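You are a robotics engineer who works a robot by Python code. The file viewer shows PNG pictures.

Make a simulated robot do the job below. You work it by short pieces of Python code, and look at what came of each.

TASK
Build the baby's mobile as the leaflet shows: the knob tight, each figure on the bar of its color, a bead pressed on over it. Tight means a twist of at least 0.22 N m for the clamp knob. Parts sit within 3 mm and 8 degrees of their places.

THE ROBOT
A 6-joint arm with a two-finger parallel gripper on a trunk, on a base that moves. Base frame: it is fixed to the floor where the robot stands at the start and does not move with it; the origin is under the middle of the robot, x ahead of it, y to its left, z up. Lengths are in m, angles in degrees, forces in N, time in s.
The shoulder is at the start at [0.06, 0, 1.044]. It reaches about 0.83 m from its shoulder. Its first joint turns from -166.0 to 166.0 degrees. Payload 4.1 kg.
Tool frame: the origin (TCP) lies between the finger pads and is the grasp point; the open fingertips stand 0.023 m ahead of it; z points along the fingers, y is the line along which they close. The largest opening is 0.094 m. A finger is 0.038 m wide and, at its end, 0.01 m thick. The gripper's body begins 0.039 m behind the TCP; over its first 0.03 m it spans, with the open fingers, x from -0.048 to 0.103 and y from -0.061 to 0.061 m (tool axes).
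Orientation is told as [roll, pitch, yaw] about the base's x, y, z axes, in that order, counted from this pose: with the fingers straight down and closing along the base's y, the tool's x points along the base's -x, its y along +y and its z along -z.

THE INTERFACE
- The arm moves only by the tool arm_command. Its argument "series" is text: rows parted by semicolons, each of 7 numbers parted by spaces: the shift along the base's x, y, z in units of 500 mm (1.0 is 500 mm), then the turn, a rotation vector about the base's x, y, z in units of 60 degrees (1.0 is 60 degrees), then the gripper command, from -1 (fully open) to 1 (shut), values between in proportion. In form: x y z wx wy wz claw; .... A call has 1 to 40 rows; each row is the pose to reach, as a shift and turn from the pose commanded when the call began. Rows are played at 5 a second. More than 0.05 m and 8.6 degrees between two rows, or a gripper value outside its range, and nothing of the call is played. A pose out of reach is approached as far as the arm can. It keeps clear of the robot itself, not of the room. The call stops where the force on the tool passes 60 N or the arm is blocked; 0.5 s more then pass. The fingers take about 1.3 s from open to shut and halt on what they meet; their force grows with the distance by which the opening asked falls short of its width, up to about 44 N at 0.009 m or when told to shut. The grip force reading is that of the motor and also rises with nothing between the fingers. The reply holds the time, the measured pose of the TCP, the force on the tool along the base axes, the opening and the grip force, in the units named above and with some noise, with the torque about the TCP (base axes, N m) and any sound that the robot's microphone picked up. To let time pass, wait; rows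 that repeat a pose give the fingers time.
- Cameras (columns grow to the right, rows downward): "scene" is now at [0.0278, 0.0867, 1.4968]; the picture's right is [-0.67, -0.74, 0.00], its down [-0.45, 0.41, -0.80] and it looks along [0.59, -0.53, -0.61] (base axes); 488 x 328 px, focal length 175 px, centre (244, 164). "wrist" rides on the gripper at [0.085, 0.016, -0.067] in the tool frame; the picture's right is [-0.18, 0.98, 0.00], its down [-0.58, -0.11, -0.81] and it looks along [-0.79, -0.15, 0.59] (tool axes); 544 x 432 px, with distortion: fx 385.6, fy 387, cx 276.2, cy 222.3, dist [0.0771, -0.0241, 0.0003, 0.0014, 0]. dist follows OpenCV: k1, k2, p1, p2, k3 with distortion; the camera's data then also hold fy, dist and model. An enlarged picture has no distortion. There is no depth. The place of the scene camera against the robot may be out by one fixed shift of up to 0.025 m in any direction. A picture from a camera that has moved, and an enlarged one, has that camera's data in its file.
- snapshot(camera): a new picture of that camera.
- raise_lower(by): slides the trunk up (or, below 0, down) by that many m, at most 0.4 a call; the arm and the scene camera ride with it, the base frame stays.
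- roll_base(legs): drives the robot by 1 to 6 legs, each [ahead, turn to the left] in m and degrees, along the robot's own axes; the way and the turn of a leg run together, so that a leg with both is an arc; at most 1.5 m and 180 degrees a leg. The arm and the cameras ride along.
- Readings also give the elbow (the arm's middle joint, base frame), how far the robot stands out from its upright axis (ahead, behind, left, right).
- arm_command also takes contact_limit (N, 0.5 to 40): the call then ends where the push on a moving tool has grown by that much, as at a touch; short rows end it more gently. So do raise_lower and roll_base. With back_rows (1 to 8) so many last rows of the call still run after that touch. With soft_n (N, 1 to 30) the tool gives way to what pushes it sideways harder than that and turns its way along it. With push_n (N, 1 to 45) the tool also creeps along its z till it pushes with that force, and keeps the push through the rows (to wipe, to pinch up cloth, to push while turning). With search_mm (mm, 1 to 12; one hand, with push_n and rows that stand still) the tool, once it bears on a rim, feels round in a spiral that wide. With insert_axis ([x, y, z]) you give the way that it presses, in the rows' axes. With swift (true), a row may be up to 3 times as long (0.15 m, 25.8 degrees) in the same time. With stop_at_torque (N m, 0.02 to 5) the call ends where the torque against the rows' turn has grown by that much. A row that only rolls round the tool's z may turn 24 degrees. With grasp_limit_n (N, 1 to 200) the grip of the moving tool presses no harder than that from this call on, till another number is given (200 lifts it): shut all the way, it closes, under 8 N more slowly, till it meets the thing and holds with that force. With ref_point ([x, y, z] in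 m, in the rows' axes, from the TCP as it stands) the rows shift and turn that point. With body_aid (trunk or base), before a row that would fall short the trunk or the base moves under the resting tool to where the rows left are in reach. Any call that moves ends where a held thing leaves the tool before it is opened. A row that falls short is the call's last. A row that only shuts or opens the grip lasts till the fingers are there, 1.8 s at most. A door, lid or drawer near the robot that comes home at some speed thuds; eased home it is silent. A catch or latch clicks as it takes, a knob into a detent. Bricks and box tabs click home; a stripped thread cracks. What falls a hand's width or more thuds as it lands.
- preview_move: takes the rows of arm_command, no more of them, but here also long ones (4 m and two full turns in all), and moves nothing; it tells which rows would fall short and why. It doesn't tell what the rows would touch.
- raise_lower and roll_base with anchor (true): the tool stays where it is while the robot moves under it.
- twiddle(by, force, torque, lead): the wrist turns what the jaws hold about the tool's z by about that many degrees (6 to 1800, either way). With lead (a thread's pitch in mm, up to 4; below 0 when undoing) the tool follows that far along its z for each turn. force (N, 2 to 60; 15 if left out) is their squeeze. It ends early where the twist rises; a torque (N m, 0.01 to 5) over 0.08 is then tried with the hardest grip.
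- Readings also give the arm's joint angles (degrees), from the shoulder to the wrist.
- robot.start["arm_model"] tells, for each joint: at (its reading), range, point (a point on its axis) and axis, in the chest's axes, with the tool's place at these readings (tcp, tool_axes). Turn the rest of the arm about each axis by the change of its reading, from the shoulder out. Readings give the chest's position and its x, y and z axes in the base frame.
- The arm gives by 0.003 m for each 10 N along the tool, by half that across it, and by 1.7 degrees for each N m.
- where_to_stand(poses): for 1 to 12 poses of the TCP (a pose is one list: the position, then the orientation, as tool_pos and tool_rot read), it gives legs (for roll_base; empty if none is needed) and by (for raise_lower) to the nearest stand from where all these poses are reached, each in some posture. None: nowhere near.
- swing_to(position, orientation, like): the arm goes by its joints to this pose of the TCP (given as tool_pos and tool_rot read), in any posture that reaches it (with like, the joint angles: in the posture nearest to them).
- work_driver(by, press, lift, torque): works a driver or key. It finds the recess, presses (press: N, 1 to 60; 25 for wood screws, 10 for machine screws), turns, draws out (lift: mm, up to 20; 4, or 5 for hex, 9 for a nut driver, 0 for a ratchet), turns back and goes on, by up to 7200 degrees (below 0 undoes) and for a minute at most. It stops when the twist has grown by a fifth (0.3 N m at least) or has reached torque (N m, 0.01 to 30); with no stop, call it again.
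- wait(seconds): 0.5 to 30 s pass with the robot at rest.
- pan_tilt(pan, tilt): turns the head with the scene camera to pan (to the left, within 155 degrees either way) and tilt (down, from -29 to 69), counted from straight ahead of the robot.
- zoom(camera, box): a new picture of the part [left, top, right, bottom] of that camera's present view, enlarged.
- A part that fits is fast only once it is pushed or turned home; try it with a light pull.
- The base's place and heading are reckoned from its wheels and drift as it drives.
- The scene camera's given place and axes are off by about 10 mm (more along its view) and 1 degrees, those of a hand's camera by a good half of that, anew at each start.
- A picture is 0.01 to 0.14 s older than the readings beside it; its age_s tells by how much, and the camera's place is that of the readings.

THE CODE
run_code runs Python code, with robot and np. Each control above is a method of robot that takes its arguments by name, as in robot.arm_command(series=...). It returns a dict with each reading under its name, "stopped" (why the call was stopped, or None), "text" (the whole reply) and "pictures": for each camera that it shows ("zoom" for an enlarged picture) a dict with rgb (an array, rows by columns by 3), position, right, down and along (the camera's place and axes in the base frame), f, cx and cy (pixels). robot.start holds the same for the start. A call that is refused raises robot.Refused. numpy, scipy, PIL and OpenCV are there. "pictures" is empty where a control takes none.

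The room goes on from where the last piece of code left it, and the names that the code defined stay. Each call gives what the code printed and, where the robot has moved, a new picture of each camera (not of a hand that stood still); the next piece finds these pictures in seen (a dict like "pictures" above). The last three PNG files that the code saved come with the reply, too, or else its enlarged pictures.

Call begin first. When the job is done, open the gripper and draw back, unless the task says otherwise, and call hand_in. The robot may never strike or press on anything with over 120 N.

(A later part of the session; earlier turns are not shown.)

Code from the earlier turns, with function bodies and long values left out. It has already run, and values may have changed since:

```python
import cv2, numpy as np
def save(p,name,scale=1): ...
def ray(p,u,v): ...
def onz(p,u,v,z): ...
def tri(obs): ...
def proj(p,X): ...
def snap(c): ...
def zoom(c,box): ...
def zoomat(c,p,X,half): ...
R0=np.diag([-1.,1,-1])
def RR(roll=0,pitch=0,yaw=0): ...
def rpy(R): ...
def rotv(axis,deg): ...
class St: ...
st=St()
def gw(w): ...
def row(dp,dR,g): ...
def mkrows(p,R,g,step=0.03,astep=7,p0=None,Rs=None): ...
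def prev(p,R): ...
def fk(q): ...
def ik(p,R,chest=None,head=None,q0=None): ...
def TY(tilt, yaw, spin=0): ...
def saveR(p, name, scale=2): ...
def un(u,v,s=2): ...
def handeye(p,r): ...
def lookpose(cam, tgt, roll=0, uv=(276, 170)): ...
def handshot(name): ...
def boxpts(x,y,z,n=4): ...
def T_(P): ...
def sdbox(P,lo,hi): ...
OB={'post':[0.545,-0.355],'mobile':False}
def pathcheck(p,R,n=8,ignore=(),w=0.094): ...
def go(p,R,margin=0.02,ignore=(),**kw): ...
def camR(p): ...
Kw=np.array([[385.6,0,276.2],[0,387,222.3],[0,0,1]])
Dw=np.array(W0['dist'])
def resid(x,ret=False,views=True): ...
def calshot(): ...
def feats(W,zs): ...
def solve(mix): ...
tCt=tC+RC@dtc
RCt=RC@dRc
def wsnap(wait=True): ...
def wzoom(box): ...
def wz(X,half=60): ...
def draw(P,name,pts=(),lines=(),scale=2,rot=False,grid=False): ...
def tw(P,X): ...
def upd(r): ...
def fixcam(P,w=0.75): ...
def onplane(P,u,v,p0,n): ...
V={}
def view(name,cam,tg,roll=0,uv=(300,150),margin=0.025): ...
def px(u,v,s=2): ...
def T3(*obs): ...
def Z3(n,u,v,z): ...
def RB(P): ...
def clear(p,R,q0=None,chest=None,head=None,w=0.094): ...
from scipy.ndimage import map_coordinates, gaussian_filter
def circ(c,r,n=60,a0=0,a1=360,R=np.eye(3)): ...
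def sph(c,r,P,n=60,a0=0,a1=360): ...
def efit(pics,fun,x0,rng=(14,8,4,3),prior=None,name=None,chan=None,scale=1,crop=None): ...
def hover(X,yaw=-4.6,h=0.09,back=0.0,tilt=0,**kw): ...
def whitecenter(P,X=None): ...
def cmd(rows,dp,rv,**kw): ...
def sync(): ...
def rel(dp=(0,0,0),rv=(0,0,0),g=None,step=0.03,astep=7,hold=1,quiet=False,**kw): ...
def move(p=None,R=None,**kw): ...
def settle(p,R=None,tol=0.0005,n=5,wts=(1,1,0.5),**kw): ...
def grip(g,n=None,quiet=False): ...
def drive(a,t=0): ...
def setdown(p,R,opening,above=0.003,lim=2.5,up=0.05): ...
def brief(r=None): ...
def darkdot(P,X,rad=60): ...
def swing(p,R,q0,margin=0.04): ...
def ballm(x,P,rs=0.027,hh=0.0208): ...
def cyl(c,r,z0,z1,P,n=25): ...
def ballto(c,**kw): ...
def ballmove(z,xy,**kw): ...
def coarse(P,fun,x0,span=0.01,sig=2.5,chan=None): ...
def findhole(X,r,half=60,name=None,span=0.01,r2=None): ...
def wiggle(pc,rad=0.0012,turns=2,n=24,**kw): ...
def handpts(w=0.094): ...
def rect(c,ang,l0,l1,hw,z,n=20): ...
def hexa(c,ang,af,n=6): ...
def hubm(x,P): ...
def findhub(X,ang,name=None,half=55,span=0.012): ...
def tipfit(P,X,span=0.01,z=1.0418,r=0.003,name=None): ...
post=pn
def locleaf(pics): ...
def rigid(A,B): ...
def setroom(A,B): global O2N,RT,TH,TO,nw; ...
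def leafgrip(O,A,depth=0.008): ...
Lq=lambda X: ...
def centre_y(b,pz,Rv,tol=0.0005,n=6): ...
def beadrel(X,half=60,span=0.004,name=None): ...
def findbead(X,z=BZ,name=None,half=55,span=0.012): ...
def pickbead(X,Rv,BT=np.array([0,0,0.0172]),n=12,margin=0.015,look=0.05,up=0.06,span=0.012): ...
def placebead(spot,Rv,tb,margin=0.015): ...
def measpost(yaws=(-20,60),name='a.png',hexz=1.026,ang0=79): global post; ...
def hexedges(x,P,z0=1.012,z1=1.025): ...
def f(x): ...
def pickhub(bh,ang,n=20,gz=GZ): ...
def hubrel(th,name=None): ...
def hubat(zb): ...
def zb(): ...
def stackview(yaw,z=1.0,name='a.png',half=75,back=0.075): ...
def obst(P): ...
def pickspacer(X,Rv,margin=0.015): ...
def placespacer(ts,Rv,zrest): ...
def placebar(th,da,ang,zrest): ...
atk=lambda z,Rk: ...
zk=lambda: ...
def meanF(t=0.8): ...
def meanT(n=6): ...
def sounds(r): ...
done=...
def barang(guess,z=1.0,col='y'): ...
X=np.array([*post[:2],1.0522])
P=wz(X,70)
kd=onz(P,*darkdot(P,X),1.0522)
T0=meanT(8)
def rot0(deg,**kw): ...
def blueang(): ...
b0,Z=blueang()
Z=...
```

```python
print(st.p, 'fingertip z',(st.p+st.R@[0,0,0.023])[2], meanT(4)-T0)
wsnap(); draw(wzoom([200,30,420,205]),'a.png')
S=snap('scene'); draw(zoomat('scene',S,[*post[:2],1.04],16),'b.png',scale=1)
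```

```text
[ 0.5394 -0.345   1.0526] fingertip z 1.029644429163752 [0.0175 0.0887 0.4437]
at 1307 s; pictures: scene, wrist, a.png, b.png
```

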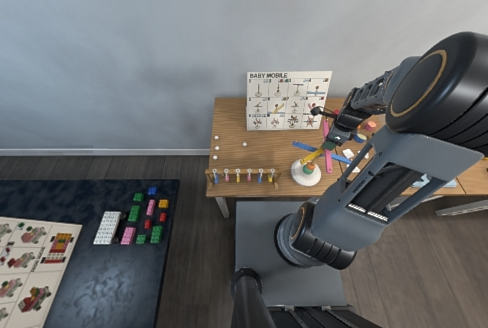

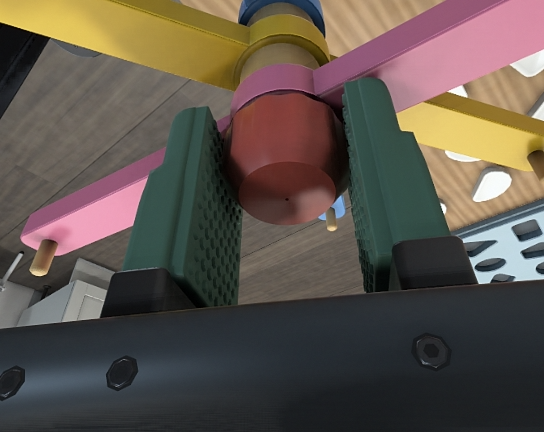

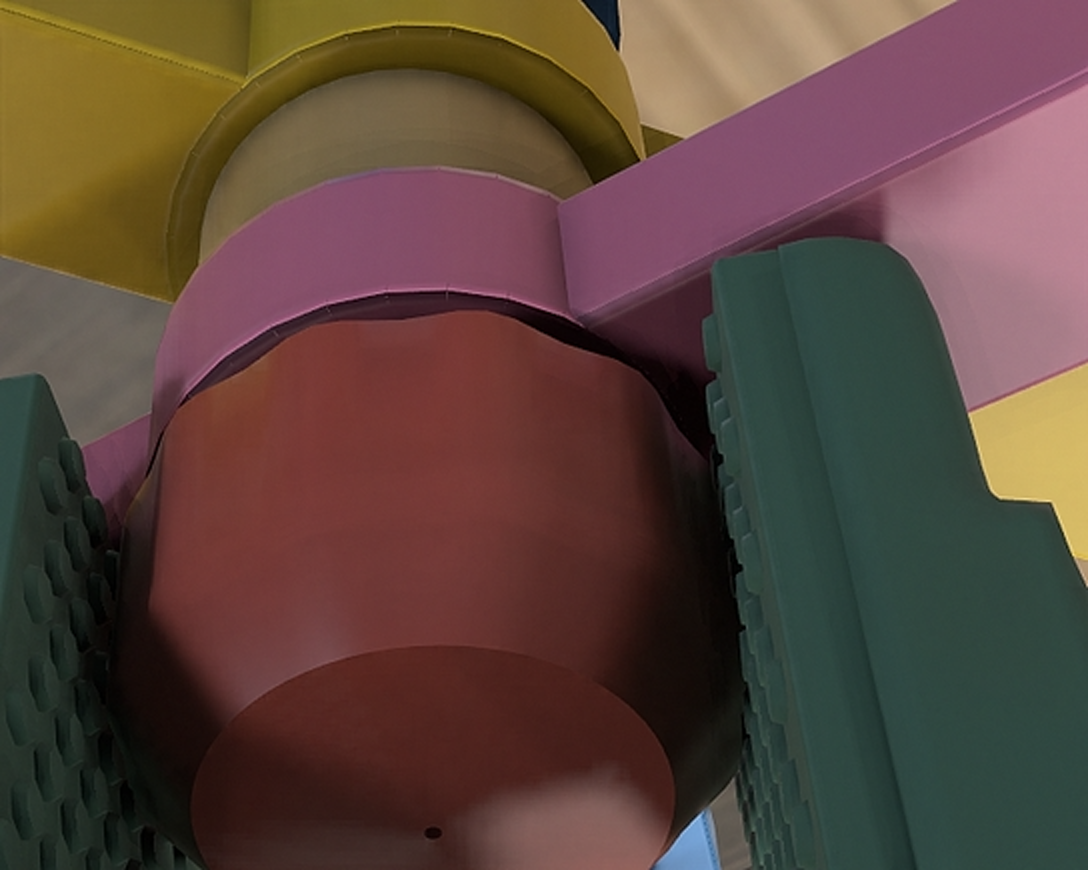

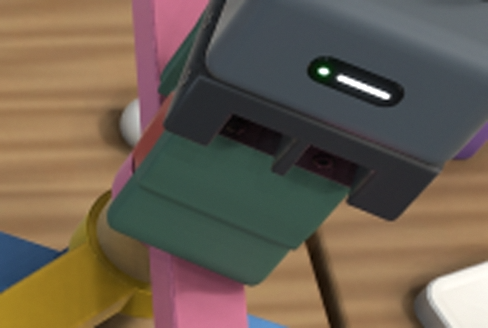

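```python
rot0(0.8); upd(robot.arm_command(series='; '.join([row([0,0,0.001*(i+1)],[0,0,0],1) for i in range(4)]))); sync(); brief()
rel(g=gw(0.05),hold=3,quiet=True); rel([0,0,0.005],quiet=True); rel(rv=[0,0,135],astep=8,quiet=True)
wsnap(); X=np.array([*post[:2],1.052]); P=wz(X,70); kd=onz(P,*darkdot(P,X),1.052); print(kd)
print(settle([post[0]-0.0005,post[1],1.0575],TY(0,12),tol=0.0004)); T0=meanT(8); print(T0); grip(1,200,quiet=True)
r=upd(robot.arm_command(series='; '.join([row([0,0,0],[0,0,0],1)]*10),push_n=20)); sync(); brief()
b0,Z=blueang()
for i in range(10):
    r=rot0(-0.5); T=meanT(3)-T0; b,Z=blueang()
    print(round(rpy(st.R)[2],1),T.round(3),st.r['contact_force'],sounds(r),'turned',np.degrees((b-b0)[0]/0.112).round(1),st.p[2].round(4))
    if T[2]>0.30 or sounds(r) or abs((b-b0)[0])>0.008: break
```

```text
p [ 0.5396 -0.3448  1.0517] rpy [0.1, 0.0, -121.8] F [-0.3, 0.8, 4.6] T [0.03, 0.02, 0.17] w 0.0345 g 43.7 J [24.5, 13.0, 0.0, 124.8, 0.0, 42.0, 93.7] 
[ 0.5398 -0.3437  1.052 ]
[-0.85 -0.37 -0.31]
[ 0.0063 -0.005   0.01  ]
p [ 0.5408 -0.3443  1.0591] rpy [-0.1, -0.1, 12.5] F [-1.5, 3.3, 17.9] T [0.06, 0.02, 0.16] w 0.034 g 43.5 J [24.2, 12.6, 0.0, 124.3, 0.0, 43.0, -40.4] 
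   >> mean force: [-1.5, 3.75, 18.77]
11.8 [0.08  0.018 0.14 ] [-1.5, 2.2, 18.1] [] turned 0.1 1.0588
11.6 [0.07  0.108 0.123] [-1.4, 4.5, 17.7] [] turned 0.1 1.0588
10.9 [0.147 0.042 0.153] [-0.1, 3.7, 19.4] [] turned 0.3 1.0586
10.6 [ 0.054 -0.002  0.143] [-0.4, 3.4, 17.1] [] turned 0.3 1.0587
9.9 [0.077 0.018 0.18 ] [-1.2, 5.2, 17.0] [] turned 0.4 1.0585
9.3 [0.047 0.065 0.147] [-1.1, 4.2, 17.6] [] turned 0.5 1.0585
9.2 [0.13  0.075 0.127] [-2.0, 4.4, 17.7] [] turned 0.5 1.0584
8.6 [0.017 0.012 0.197] [-1.1, 3.7, 16.9] [] turned 0.6 1.0581
7.9 [0.077 0.098 0.203] [-1.6, 4.6, 17.4] [] turned 0.6 1.0577
7.3 [0.11  0.045 0.197] [0.4, 0.7, 16.4] [] turned 0.7 1.0579
at 1346 s; pictures: scene, wrist, 1536_zoom.png, 1541_zoom.png, 1546_zoom.png
```

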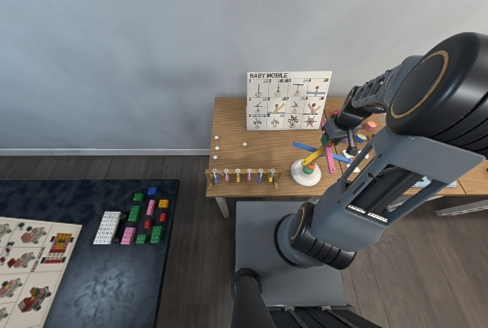

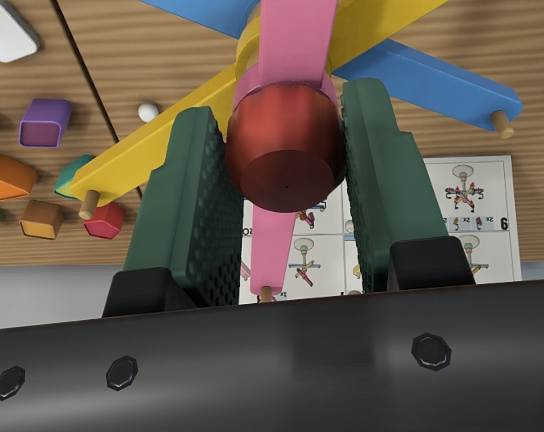

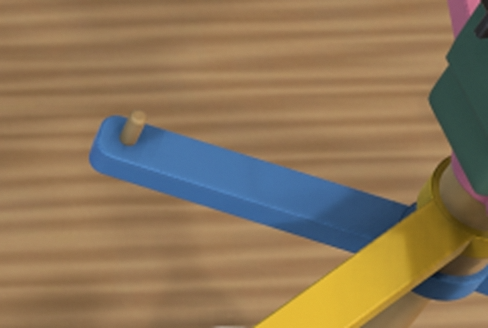

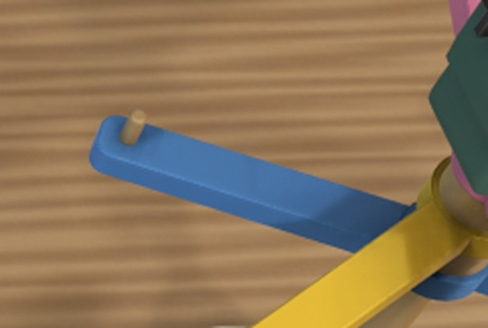

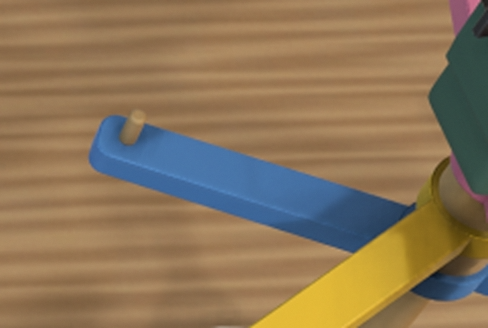

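```python
def knobpic(): return zoom('wrist',[220,70,350,173])['rgb']
KP=[knobpic()]
for i in range(10):
    r=rot0(-3); Tn=np.array(r['wrist_torque'])-T0; T=meanT(2)-T0; b,Z=blueang(); KP.append(knobpic())
    print(round(rpy(st.R)[2],1),Tn[2].round(2),T.round(3),st.r['contact_force'],sounds(r),'turned',np.degrees((b-b0)[0]/0.112).round(1),st.p[2].round(4),st.r['width'])
    if T[2]>0.31 or sounds(r) or abs((b-b0)[0])>0.012: break
ks=[0,len(KP)//3,2*len(KP)//3,len(KP)-1]
save(np.vstack([np.hstack([KP[ks[0]],KP[ks[1]]]),np.hstack([KP[ks[2]],KP[ks[3]]])]),'a.png')
```

```text
4.8 0.54 [0.094 0.075 0.51 ] [-1.2, 4.0, 17.1] [] turned 0.9 1.0579 0.0341
at 1349 s; pictures: scene, wrist, a.png
```

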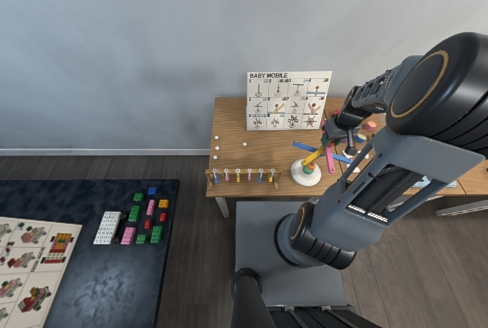

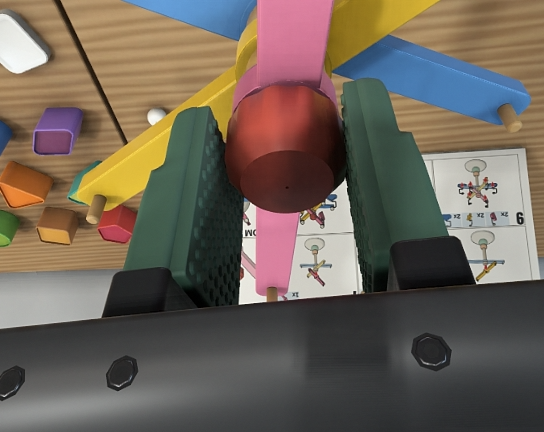

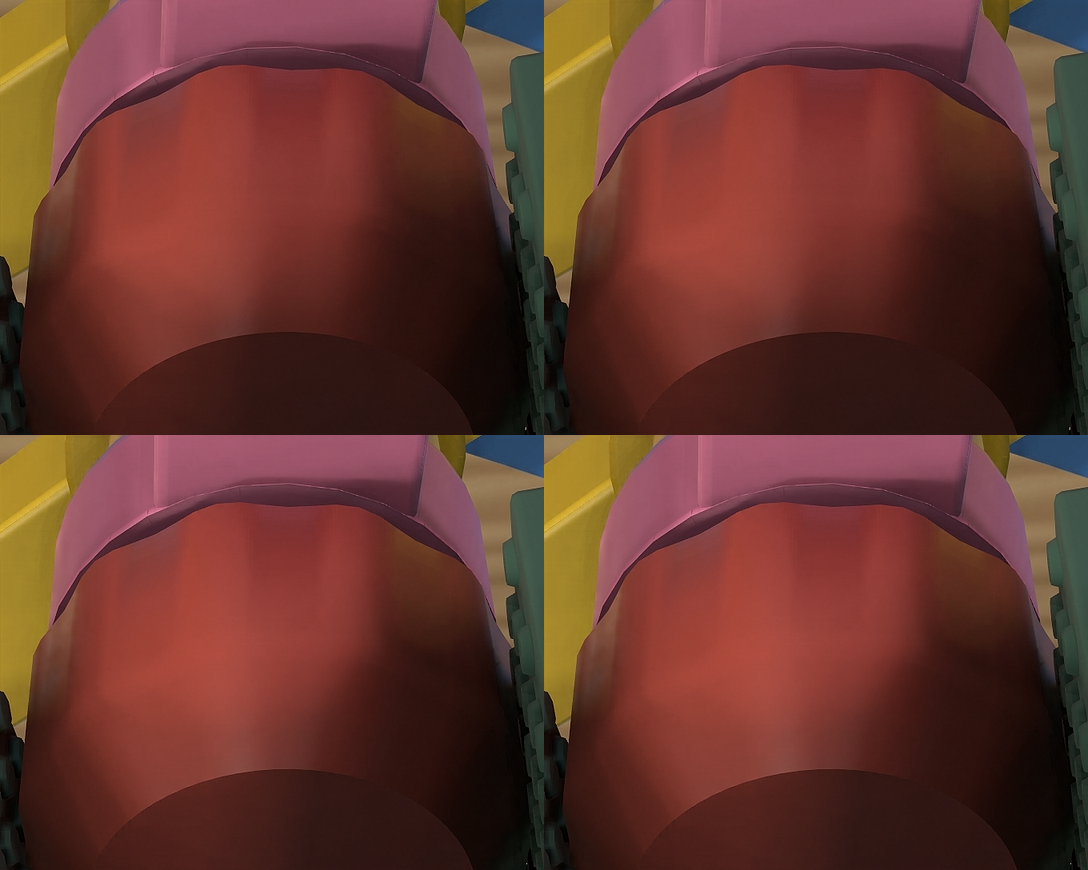

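```python
Ka=knobpic(); print(meanT(3)-T0, rpy(st.R))
upd(robot.arm_command(series=row([0,0,0],[0,0,0],gw(0.05))+'; '+row([0,0,0.002],[0,0,0],gw(0.05))+'; '+row([0,0,0.004],[0,0,0],gw(0.05)))); st.grip=gw(0.05); sync(); brief()
print(settle([*st.p[:2],1.0579],None,tol=0.0004)); upd(robot.wait(seconds=2)); Kb=knobpic(); print(rpy(st.R),blueang()[0],b0)
save(np.hstack([Ka,Kb]),'a.png')
```

```text
[0.1304 0.0717 0.45  ] [-0.0251 -0.1834  4.8405]
p [ 0.5417 -0.3442  1.0546] rpy [0.0, 0.3, 4.1] F [0.4, -0.4, 0.1] T [0.03, -0.04, 0.01] w 0.05 g 0.0 J [24.2, 13.0, 0.0, 124.3, -0.2, 42.9, -31.9] 
[-0.22 -0.27 -0.02]
[0.0186 0.3124 4.1968] [ 0.593  -0.2394] [ 0.5911 -0.2389]
at 1356 s; pictures: scene, wrist, a.png
```

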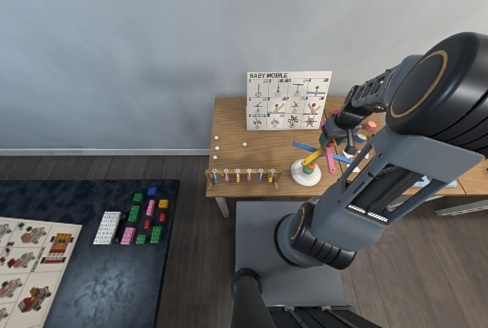

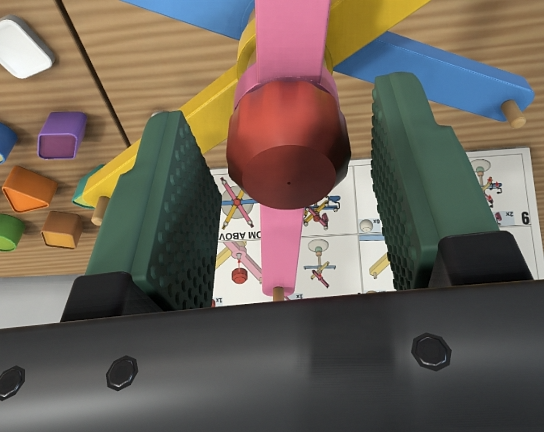

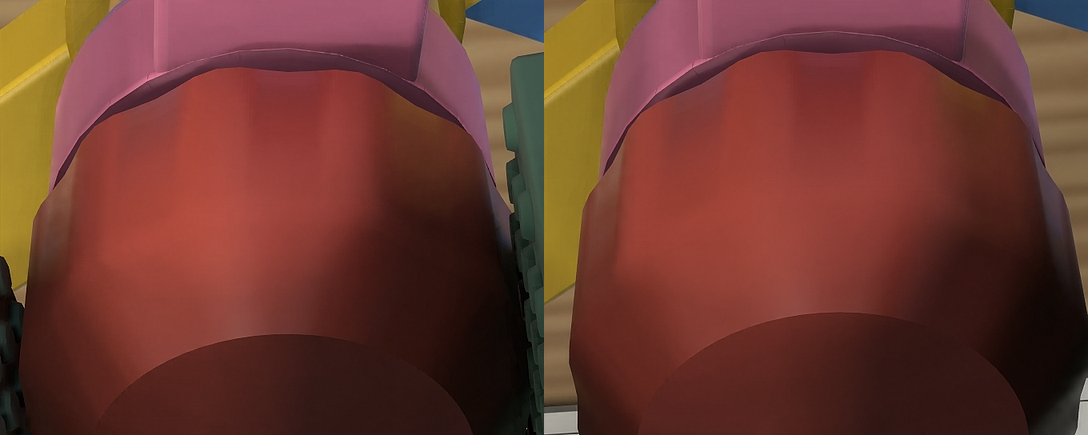

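```python
move([post[0]-0.0005,post[1]+0.0005,1.0575],TY(0,4.8),quiet=True); T0=meanT(6)
grip(1,7,quiet=True); print(meanT(2)-T0,st.r['width']); grip(1,200,quiet=True); print(meanT(2)-T0,st.r['width'])
r=upd(robot.arm_command(series='; '.join([row([0,0,0],[0,0,0],1)]*10),push_n=20)); sync(); brief()
KP=[knobpic()]; b0,Z=blueang()
for i in range(14):
    r=rot0(-0.4); T=meanT(2)-T0; b,Z=blueang()
    print(round(rpy(st.R)[2],1),T.round(3),st.r['contact_force'],sounds(r),'turned',np.degrees((b-b0)[0]/0.112).round(1),st.r['width'])
    if T[2]>0.30 or sounds(r): break
KP.append(knobpic()); save(np.hstack(KP),'a.png')
```

```text
[-0.0533 -0.025   0.085 ] 0.0349
[-0.0233 -0.03    0.125 ] 0.0341
p [ 0.5404 -0.3438  1.0568] rpy [-0.1, -0.4, 4.9] F [-0.8, 3.7, 18.9] T [0.07, 0.09, 0.2] w 0.0341 g 41.1 J [24.4, 12.5, 0.0, 124.5, 0.2, 42.7, -33.1] 
   >> mean force: [-1.5, 3.81, 18.61]
4.9 [0.097 0.01  0.185] [-1.9, 4.4, 19.6] [] turned -0.1 0.0341
4.2 [ 0.062 -0.04   0.235] [-1.7, 4.0, 17.3] [] turned 0.1 0.0341
4.1 [0.062 0.05  0.18 ] [-1.7, 1.0, 17.9] [] turned 0.1 0.0341
3.8 [ 0.077 -0.015  0.365] [-1.1, 4.3, 17.3] [] turned 0.0 0.0341
at 1373 s; pictures: scene, wrist, a.png
```

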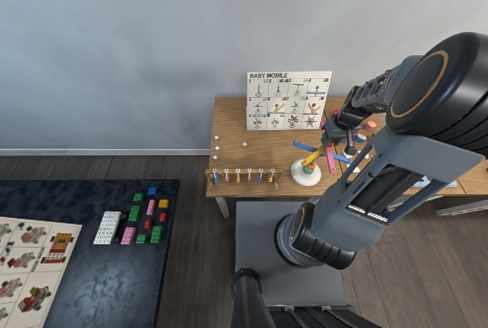

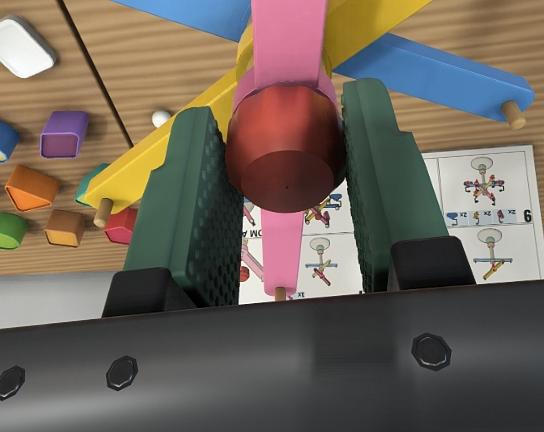

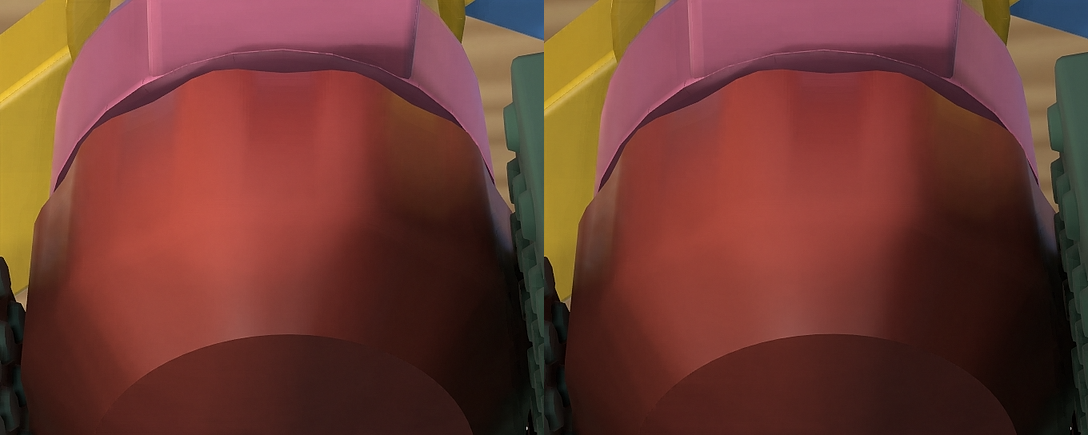

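```python
upd(robot.arm_command(series=row([0,0,0],[0,0,0],gw(0.05))+'; '+row([0,0,0.002],[0,0,0],gw(0.05))+'; '+row([0,0,0.004],[0,0,0],gw(0.05)))); st.grip=gw(0.05); sync()
rel([0,0,0.06],quiet=True,step=0.015); OB['knob']=True
OB['bars']=[(58,0.960),(118,0.988),(178,1.016)]
go([0.50,-0.345,1.17],rotv([0,1,0],25)@TY(0,-2),quiet=True,g=-1); W=wsnap()
def pegpos(A,k,c=None):
    c=post if c is None else c
    a=np.radians(A+60*k); return np.array([c[0]+0.11*np.cos(a),c[1]+0.11*np.sin(a),0.972+0.028*(k%3)+0.0125])
draw(W,'a.png',pts=[[pegpos(58,k) for k in range(6)],[*post[:2],1.052]])
```

```text
at 1378 s; pictures: scene, wrist, a.png
```

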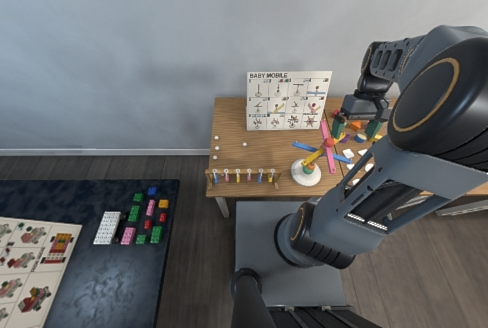

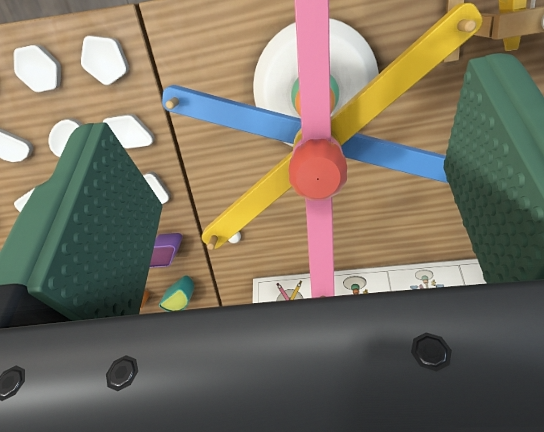

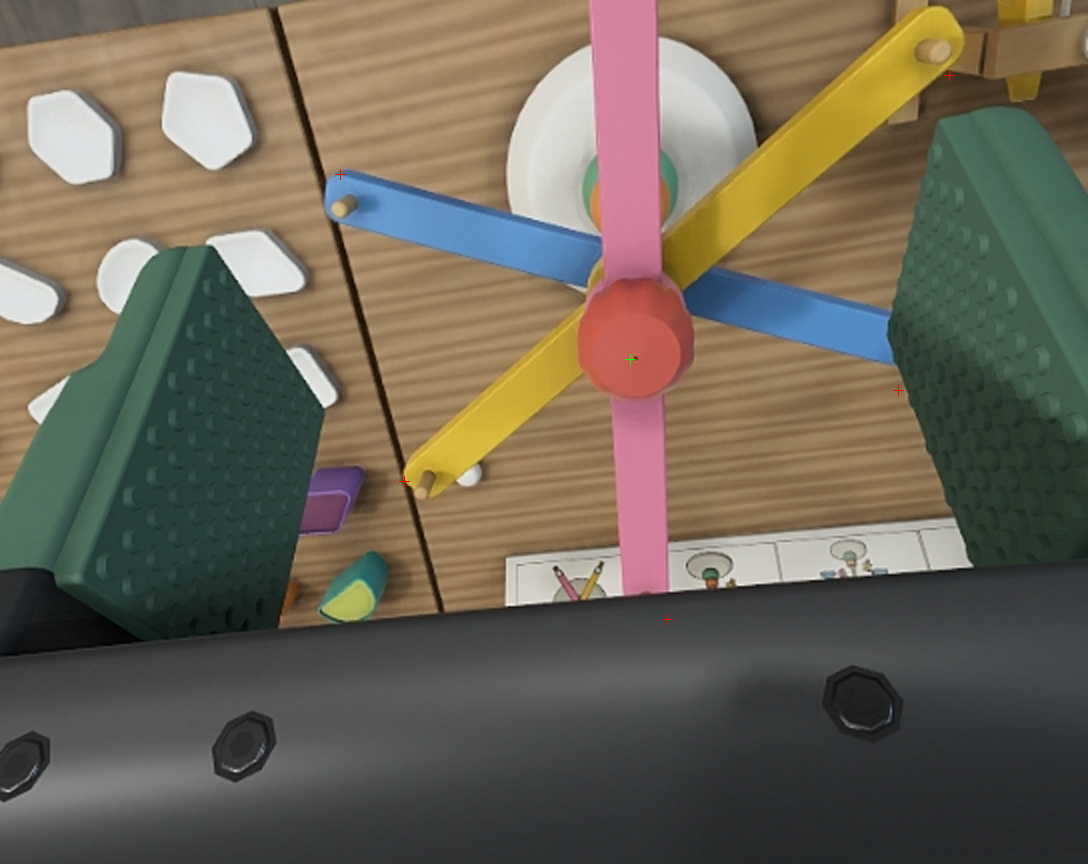

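```python
kd=onz(W,*px(636,358),1.052); print(kd); post=np.array([*kd[:2],1.0424]); OB['post']=post[:2]
for nm,uv,z in (('blue',(339,209),0.9845),('yel near',(938,51),1.0125),('yel far',(420,493),1.0125)):
    X=onz(W,*px(*uv),z); d=X-post; print(nm,X,np.degrees(np.arctan2(d[1],d[0]))%180,np.hypot(*d[:2]))
```

```text
[ 0.5408 -0.3433  1.052 ]
blue [ 0.4938 -0.443   0.9845] 64.71193128376066 0.11019128271652957
yel near [ 0.4824 -0.2508  1.0125] 122.25649906514117 0.10937749199935946
yel far [ 0.5989 -0.4372  1.0125] 121.70625929282136 0.11040846970862038
at 1378 s; pictures: none, as the robot has not moved
```

```python
OB['bars']=[(64.7,0.960),(122,0.988),(182,1.016)]
A=64.7; u=rotv([0,0,1],A)[:,0]; pg=np.array([*post[:2],0.9865])+u*0.098; Rg=TY(0,A-180)
go([0.56,-0.3,1.15],TY(0,-60),quiet=True,g=gw(0.032)); go(pg+[0,0,0.13],Rg,quiet=True); print(pathcheck(pg,Rg,w=0.032))
go(pg+[0,0,0.035],Rg,quiet=True,margin=0.006,step=0.015); r=move(pg,Rg,step=0.004,contact_limit=3); assert not r['stopped']; print(settle(pg,Rg))
grip(1,10)
dA=17.5; rows=[]; c=np.array([*post[:2],0]); d0=(st.c-c)*[1,1,0]
for i in range(18):
    a=dA*(i+1)/18; rows.append(row(rotv([0,0,1],a)@d0-d0,[0,0,a],1))
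r=upd(robot.arm_command(series='; '.join(rows+[rows[-1]]),contact_limit=6)); sync(); brief()
rel(g=gw(0.032),hold=3,quiet=True); rel([0,0,0.13],quiet=True,step=0.015)
go([0.56,-0.3,1.17],TY(0,-40),quiet=True,g=-1); go([0.50,-0.345,1.17],rotv([0,1,0],25)@TY(0,-2),quiet=True); W=wsnap()
draw(W,'a.png',pts=[[pegpos(80,k) for k in range(6)],[*post[:2],1.052]])
```

```text
({'table': 0.204, 'wall': 0.455, 'board': 0.275, 'plate': 0.285, 'gusset': 0.28, 'post': 0.041, 'foot': 0.182, 'rack': 0.092, 'figs': 0.117, 'bars': 0.008}, 0, array([  8.9,  23.6,   0. , 124.4,   0. ,  32.1, 102.7]))
p [ 0.5834 -0.2535  0.9867] rpy [-0.2, 0.3, -115.2] F [0.8, -0.1, 0.6] T [0.01, 0.0, 0.01] w 0.0315 g 0.1 J [8.8, 23.6, 0.0, 124.2, 0.4, 32.2, 102.5] 
[-0.32  0.21  0.5 ]
p [ 0.5829 -0.255   0.9862] rpy [0.0, -0.2, -115.2] F [-0.2, -0.8, 0.3] T [0.07, -0.04, 0.03] w 0.0171 g 11.6 J [8.8, 23.6, 0.0, 124.3, -0.4, 32.1, 103.1] 
   >> mean force: [-0.06, -0.03, 0.0]
p [ 0.5532 -0.2466  0.9863] rpy [-0.2, -0.3, -98.4] F [-1.3, 1.2, -0.2] T [0.0, -0.02, -0.24] w 0.0172 g 12.3 J [8.5, 19.9, 0.0, 130.6, -0.5, 29.6, 86.8]
at 1401 s; pictures: scene, wrist, a.png
```

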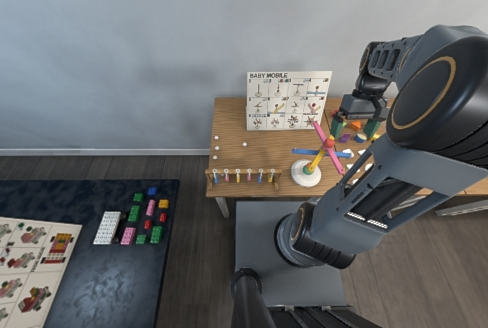

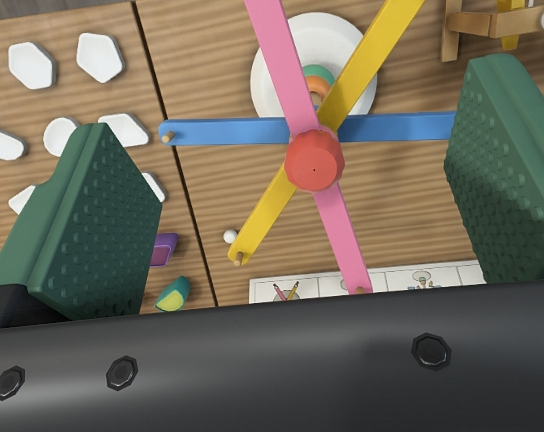

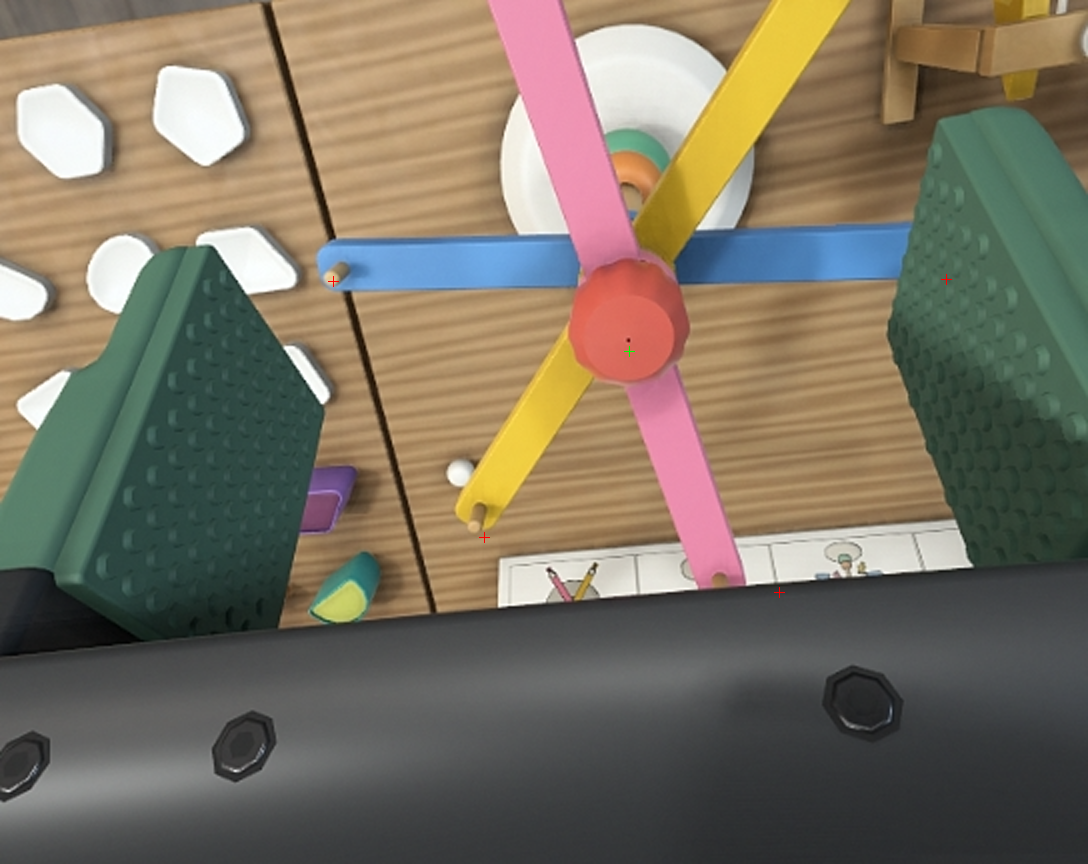

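```python
kd=onz(W,*px(628,340),1.052); post=np.array([*kd[:2],1.0424]); OB['post']=post[:2]; OB['bars']=[(80.5,0.960),(137,0.988),(190,1.016)]
# bars right after they were placed (picture taken at stackview(-10))
Rq=TY(0,-10); pq=np.array([0.5407,-0.3449,1.095])-rotv([0,0,1],-10)@[0.075,0,0]
Wq=dict(W,position=pq+Rq@tCt); Wq['right'],Wq['down'],Wq['along']=(Rq@RCt).T
cq=onz(Wq,311,213,1.0424)
for nm,uv,z in (('blue',(137,159),0.9845),('yel',(256,269),1.0125),('pink far',(409,286),1.0405),('pink near',(106,66),1.0405)):
    d=onz(Wq,*uv,z)-cq; print('then',nm,(np.degrees(np.arctan2(d[1],d[0]))%180).round(1),np.hypot(*d[:2]).round(4))
go([0.50,-0.3,1.2],TY(0,-2),quiet=True)
r=upd(robot.roll_base(legs=[[0,20],[-0.11,0],[0,-20]])); sync(); print(r['stopped'],r['robot x, y, heading'],r['chest position'])
def viewmob(p,yaw,pitch=25):
    go(p,rotv([0,0,1],yaw)@rotv([0,1,0],pitch)@R0,quiet=True,g=-1); return wsnap()
Wa=viewmob([0.47,-0.345,1.25],-2,28); Za=wz([*post[:2],1.0],165); draw(Za,'a.png')
Wb=viewmob([0.53,-0.41,1.25],75,28); Zb=wz([*post[:2],1.0],165); draw(Zb,'b.png')
```

```text
then blue 79.6 0.1051
then yel 142.6 0.113
then pink far 20.2 0.1096
then pink near 23.0 0.1076
None [0.0591, -0.2031, -3.1] [0.0573, -0.2039, 1.1588]
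at 1411 s; pictures: scene, wrist, a.png, b.png
```

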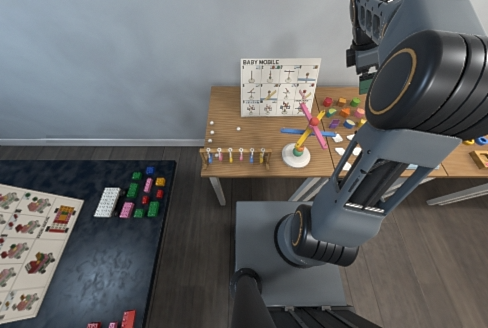

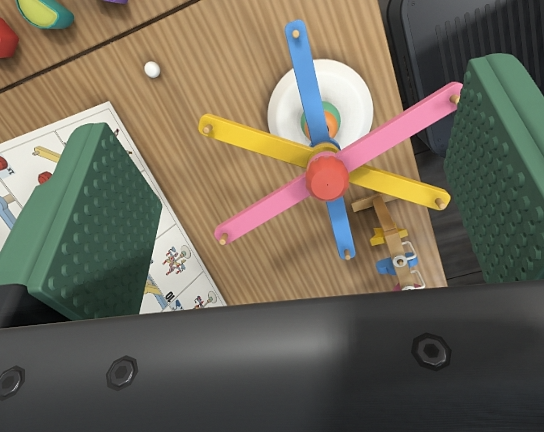

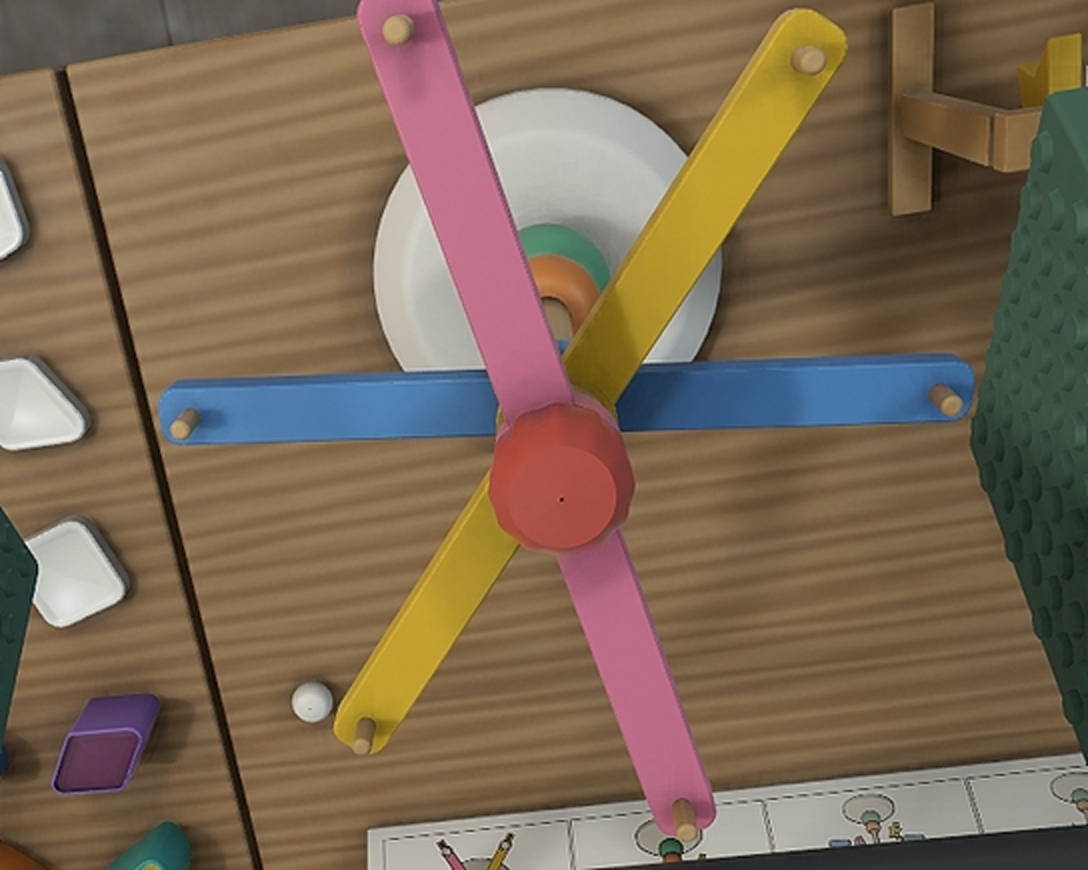

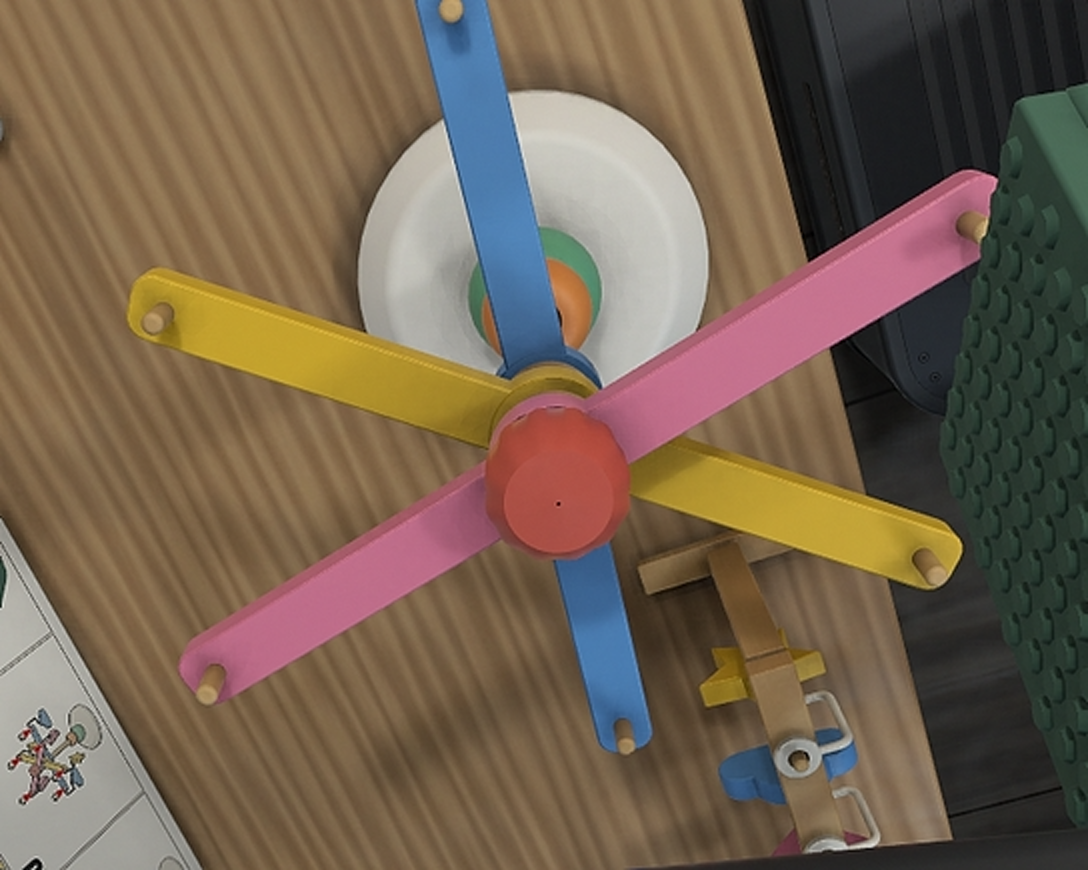

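```python
obs={'blue+':((951,404),(626,744)),'blue-':((180,430),(451,11)),'yel+':((810,60),(936,574)),'yel-':((362,744),(153,324)),'pink-':((686,829),(207,694)),'knob':((562,499),(558,503))}
PG={k:T3((Za,*a),(Zb,*b)) for k,(a,b) in obs.items()}
for k,v in PG.items(): print(k,v)
kd=PG['knob'][0]; PG['pink+']=(Z3(Za,397,30,PG['pink-'][0][2]),)
for c in ('blue','yel','pink'):
    d=PG[c+'+'][0]-PG[c+'-'][0]; print(c,np.degrees(np.arctan2(d[1],d[0]))%360,np.hypot(*d[:2])/2,d[2],((PG[c+'+'][0]+PG[c+'-'][0])/2-kd)[:2])
post=np.array([*kd[:2],1.0424]); OB['post']=post[:2]
Zf=wz([*post[:2],0.775],62); draw(Zf,'a.png')
```

```text
blue+ (array([ 0.5546, -0.2324,  0.9844]), [0.0002, 0.0002])
blue- (array([ 0.5216, -0.4497,  0.9867]), [0.0001, 0.0001])
yel+ (array([ 0.4559, -0.2688,  1.0128]), [0.0, 0.0])
yel- (array([ 0.6204, -0.4141,  1.0124]), [0.0001, 0.0001])
pink- (array([ 0.6467, -0.3227,  1.0399]), [0.0002, 0.0002])
knob (array([ 0.5384, -0.3411,  1.0515]), [0.0002, 0.0002])
blue 81.3622829593231 0.10986864208550079 -0.002393125101033955 [-0.0003  0.0001]
yel 138.5517434314171 0.10978091393892274 0.000396598610108434 [-0.0003 -0.0003]
pink 189.63563933901915 0.10989876383878493 0.0 [-0.0001  0.0001]
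at 1411 s; pictures: a.png
```

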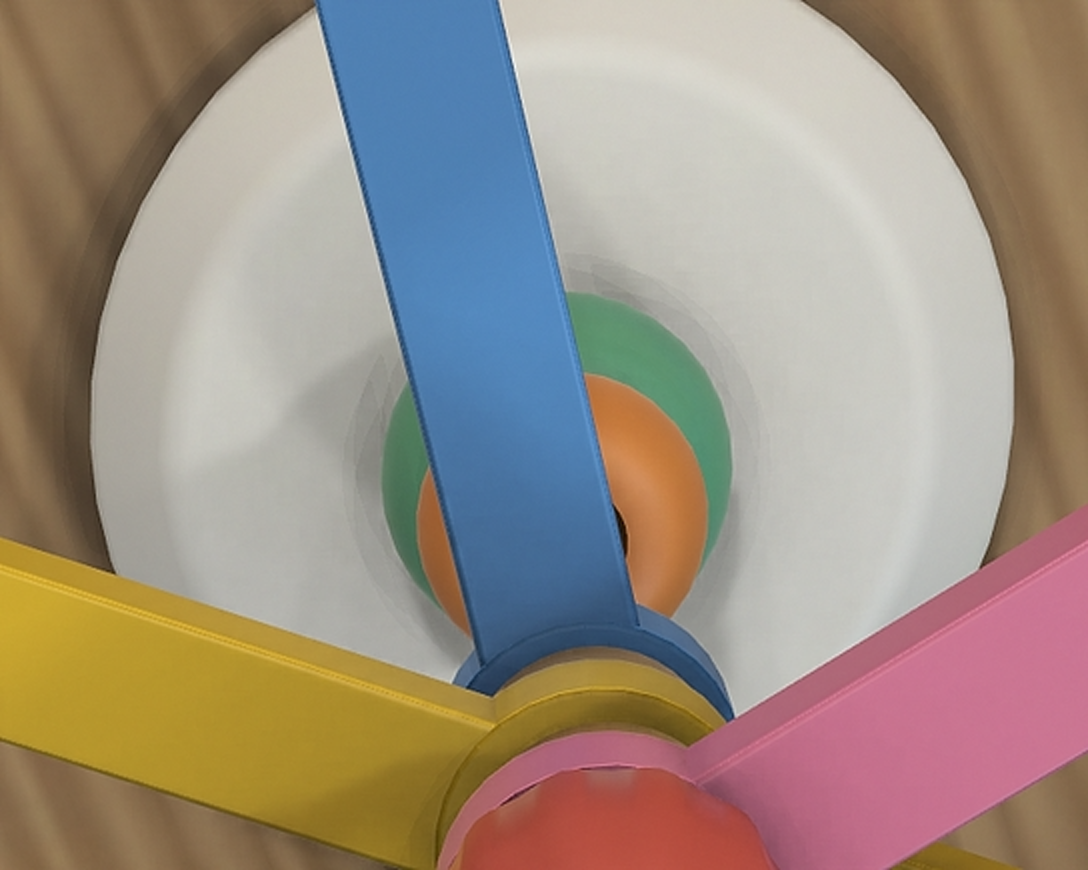

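```python
def facet(P,c,z=0.7745,r0=0.075,Ns=range(20,70),verbose=True):
    a=gaussian_filter(P['rgb'].astype(float)[...,2],0.7); rgb=P['rgb'].astype(float)
    th=np.radians(np.arange(0,360,0.25)); rs=np.arange(r0-0.007,r0+0.007,0.00004)
    X=np.stack([c[0]+rs[None]*np.cos(th)[:,None],c[1]+rs[None]*np.sin(th)[:,None],np.full((len(th),len(rs)),z)],-1)
    uv=proj(P,X.reshape(-1,3)).reshape(len(th),len(rs),2); I=map_coordinates(a,[uv[...,1],uv[...,0]],order=3,mode='nearest')
    G=-np.gradient(I,axis=1); k=G.argmax(1); H,Wd=a.shape; ii=np.arange(len(th))
    ins=uv[ii,np.clip(k-25,0,len(rs)-1)]; out=uv[ii,np.clip(k+25,0,len(rs)-1)]
    smp=lambda q:np.stack([map_coordinates(rgb[...,j],[q[:,1],q[:,0]],order=1) for j in range(3)],1)
    ci,co=smp(ins),smp(out)
    ok=(ci[:,2]>0.8*ci[:,0])&(ci[:,2]<1.15*ci[:,0])&(ci[:,1]>0.9*ci[:,0])&(ci[:,2]>90)&(co[:,2]<0.75*co[:,0])&(co[:,0]>15)&(co[:,2]>0.25*co[:,0])&(uv[ii,k].min(1)>4)&(uv[ii,k,0]<Wd-5)&(uv[ii,k,1]<H-5)
    t=th[ok]; r=rs[k[ok]]; B=np.c_[np.ones(len(t)),*[f(m*t) for m in (1,2,3) for f in(np.cos,np.sin)]]; w=np.ones(len(t),bool)
    for it in range(4):
        co_=np.linalg.lstsq(B[w],r[w],rcond=1e-4)[0]; e=r-B@co_; w=abs(e)<max(0.00025,2*e[w].std())
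    res=[]
    for N in Ns:
        A=np.c_[B,np.cos(N*t),np.sin(N*t)]; s=np.linalg.lstsq(A[w],r[w],rcond=1e-4)[0]; res.append((np.hypot(*s[-2:])*1000,N,(np.degrees(np.arctan2(s[-1],s[-2]))/N)%(360/N)))
    res.sort(reverse=True)
    if verbose: print(w.sum(),np.round(res[:3],3).tolist(),'rms',(e[w].std()*1000).round(3),'r',np.median(r).round(4))
    return res[0]
facet(Zf,post[:2]); facet(Za,post[:2]); facet(Zb,post[:2])
print('old views, hex flats then at about 79.8:')
for n in ('s1','s2','r3'):
    try: facet(V[n],[0.540,-0.3545],Ns=[40,48,56,64])
    except Exception as e: print(n,e)
```

```text
563 [[0.063, 48.0, 7.405], [0.042, 46.0, 1.0], [0.036, 45.0, 3.244]] rms 0.072 r 0.075
722 [[0.051, 48.0, 0.231], [0.032, 51.0, 2.718], [0.028, 55.0, 2.221]] rms 0.078 r 0.0751
750 [[0.061, 48.0, 0.14], [0.034, 49.0, 5.355], [0.032, 46.0, 0.889]] rms 0.077 r 0.075
old views, hex flats then at about 79.8:
373 [[0.037, 48.0, 3.433], [0.032, 56.0, 4.602], [0.025, 40.0, 6.158]] rms 0.085 r 0.0755
587 [[0.038, 48.0, 2.53], [0.026, 56.0, 1.182], [0.01, 64.0, 2.619]] rms 0.097 r 0.0754
238 [[0.098, 40.0, 3.345], [0.048, 56.0, 0.627], [0.023, 48.0, 0.034]] rms 0.228 r 0.0757
at 1411 s; pictures: none, as the robot has not moved
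```

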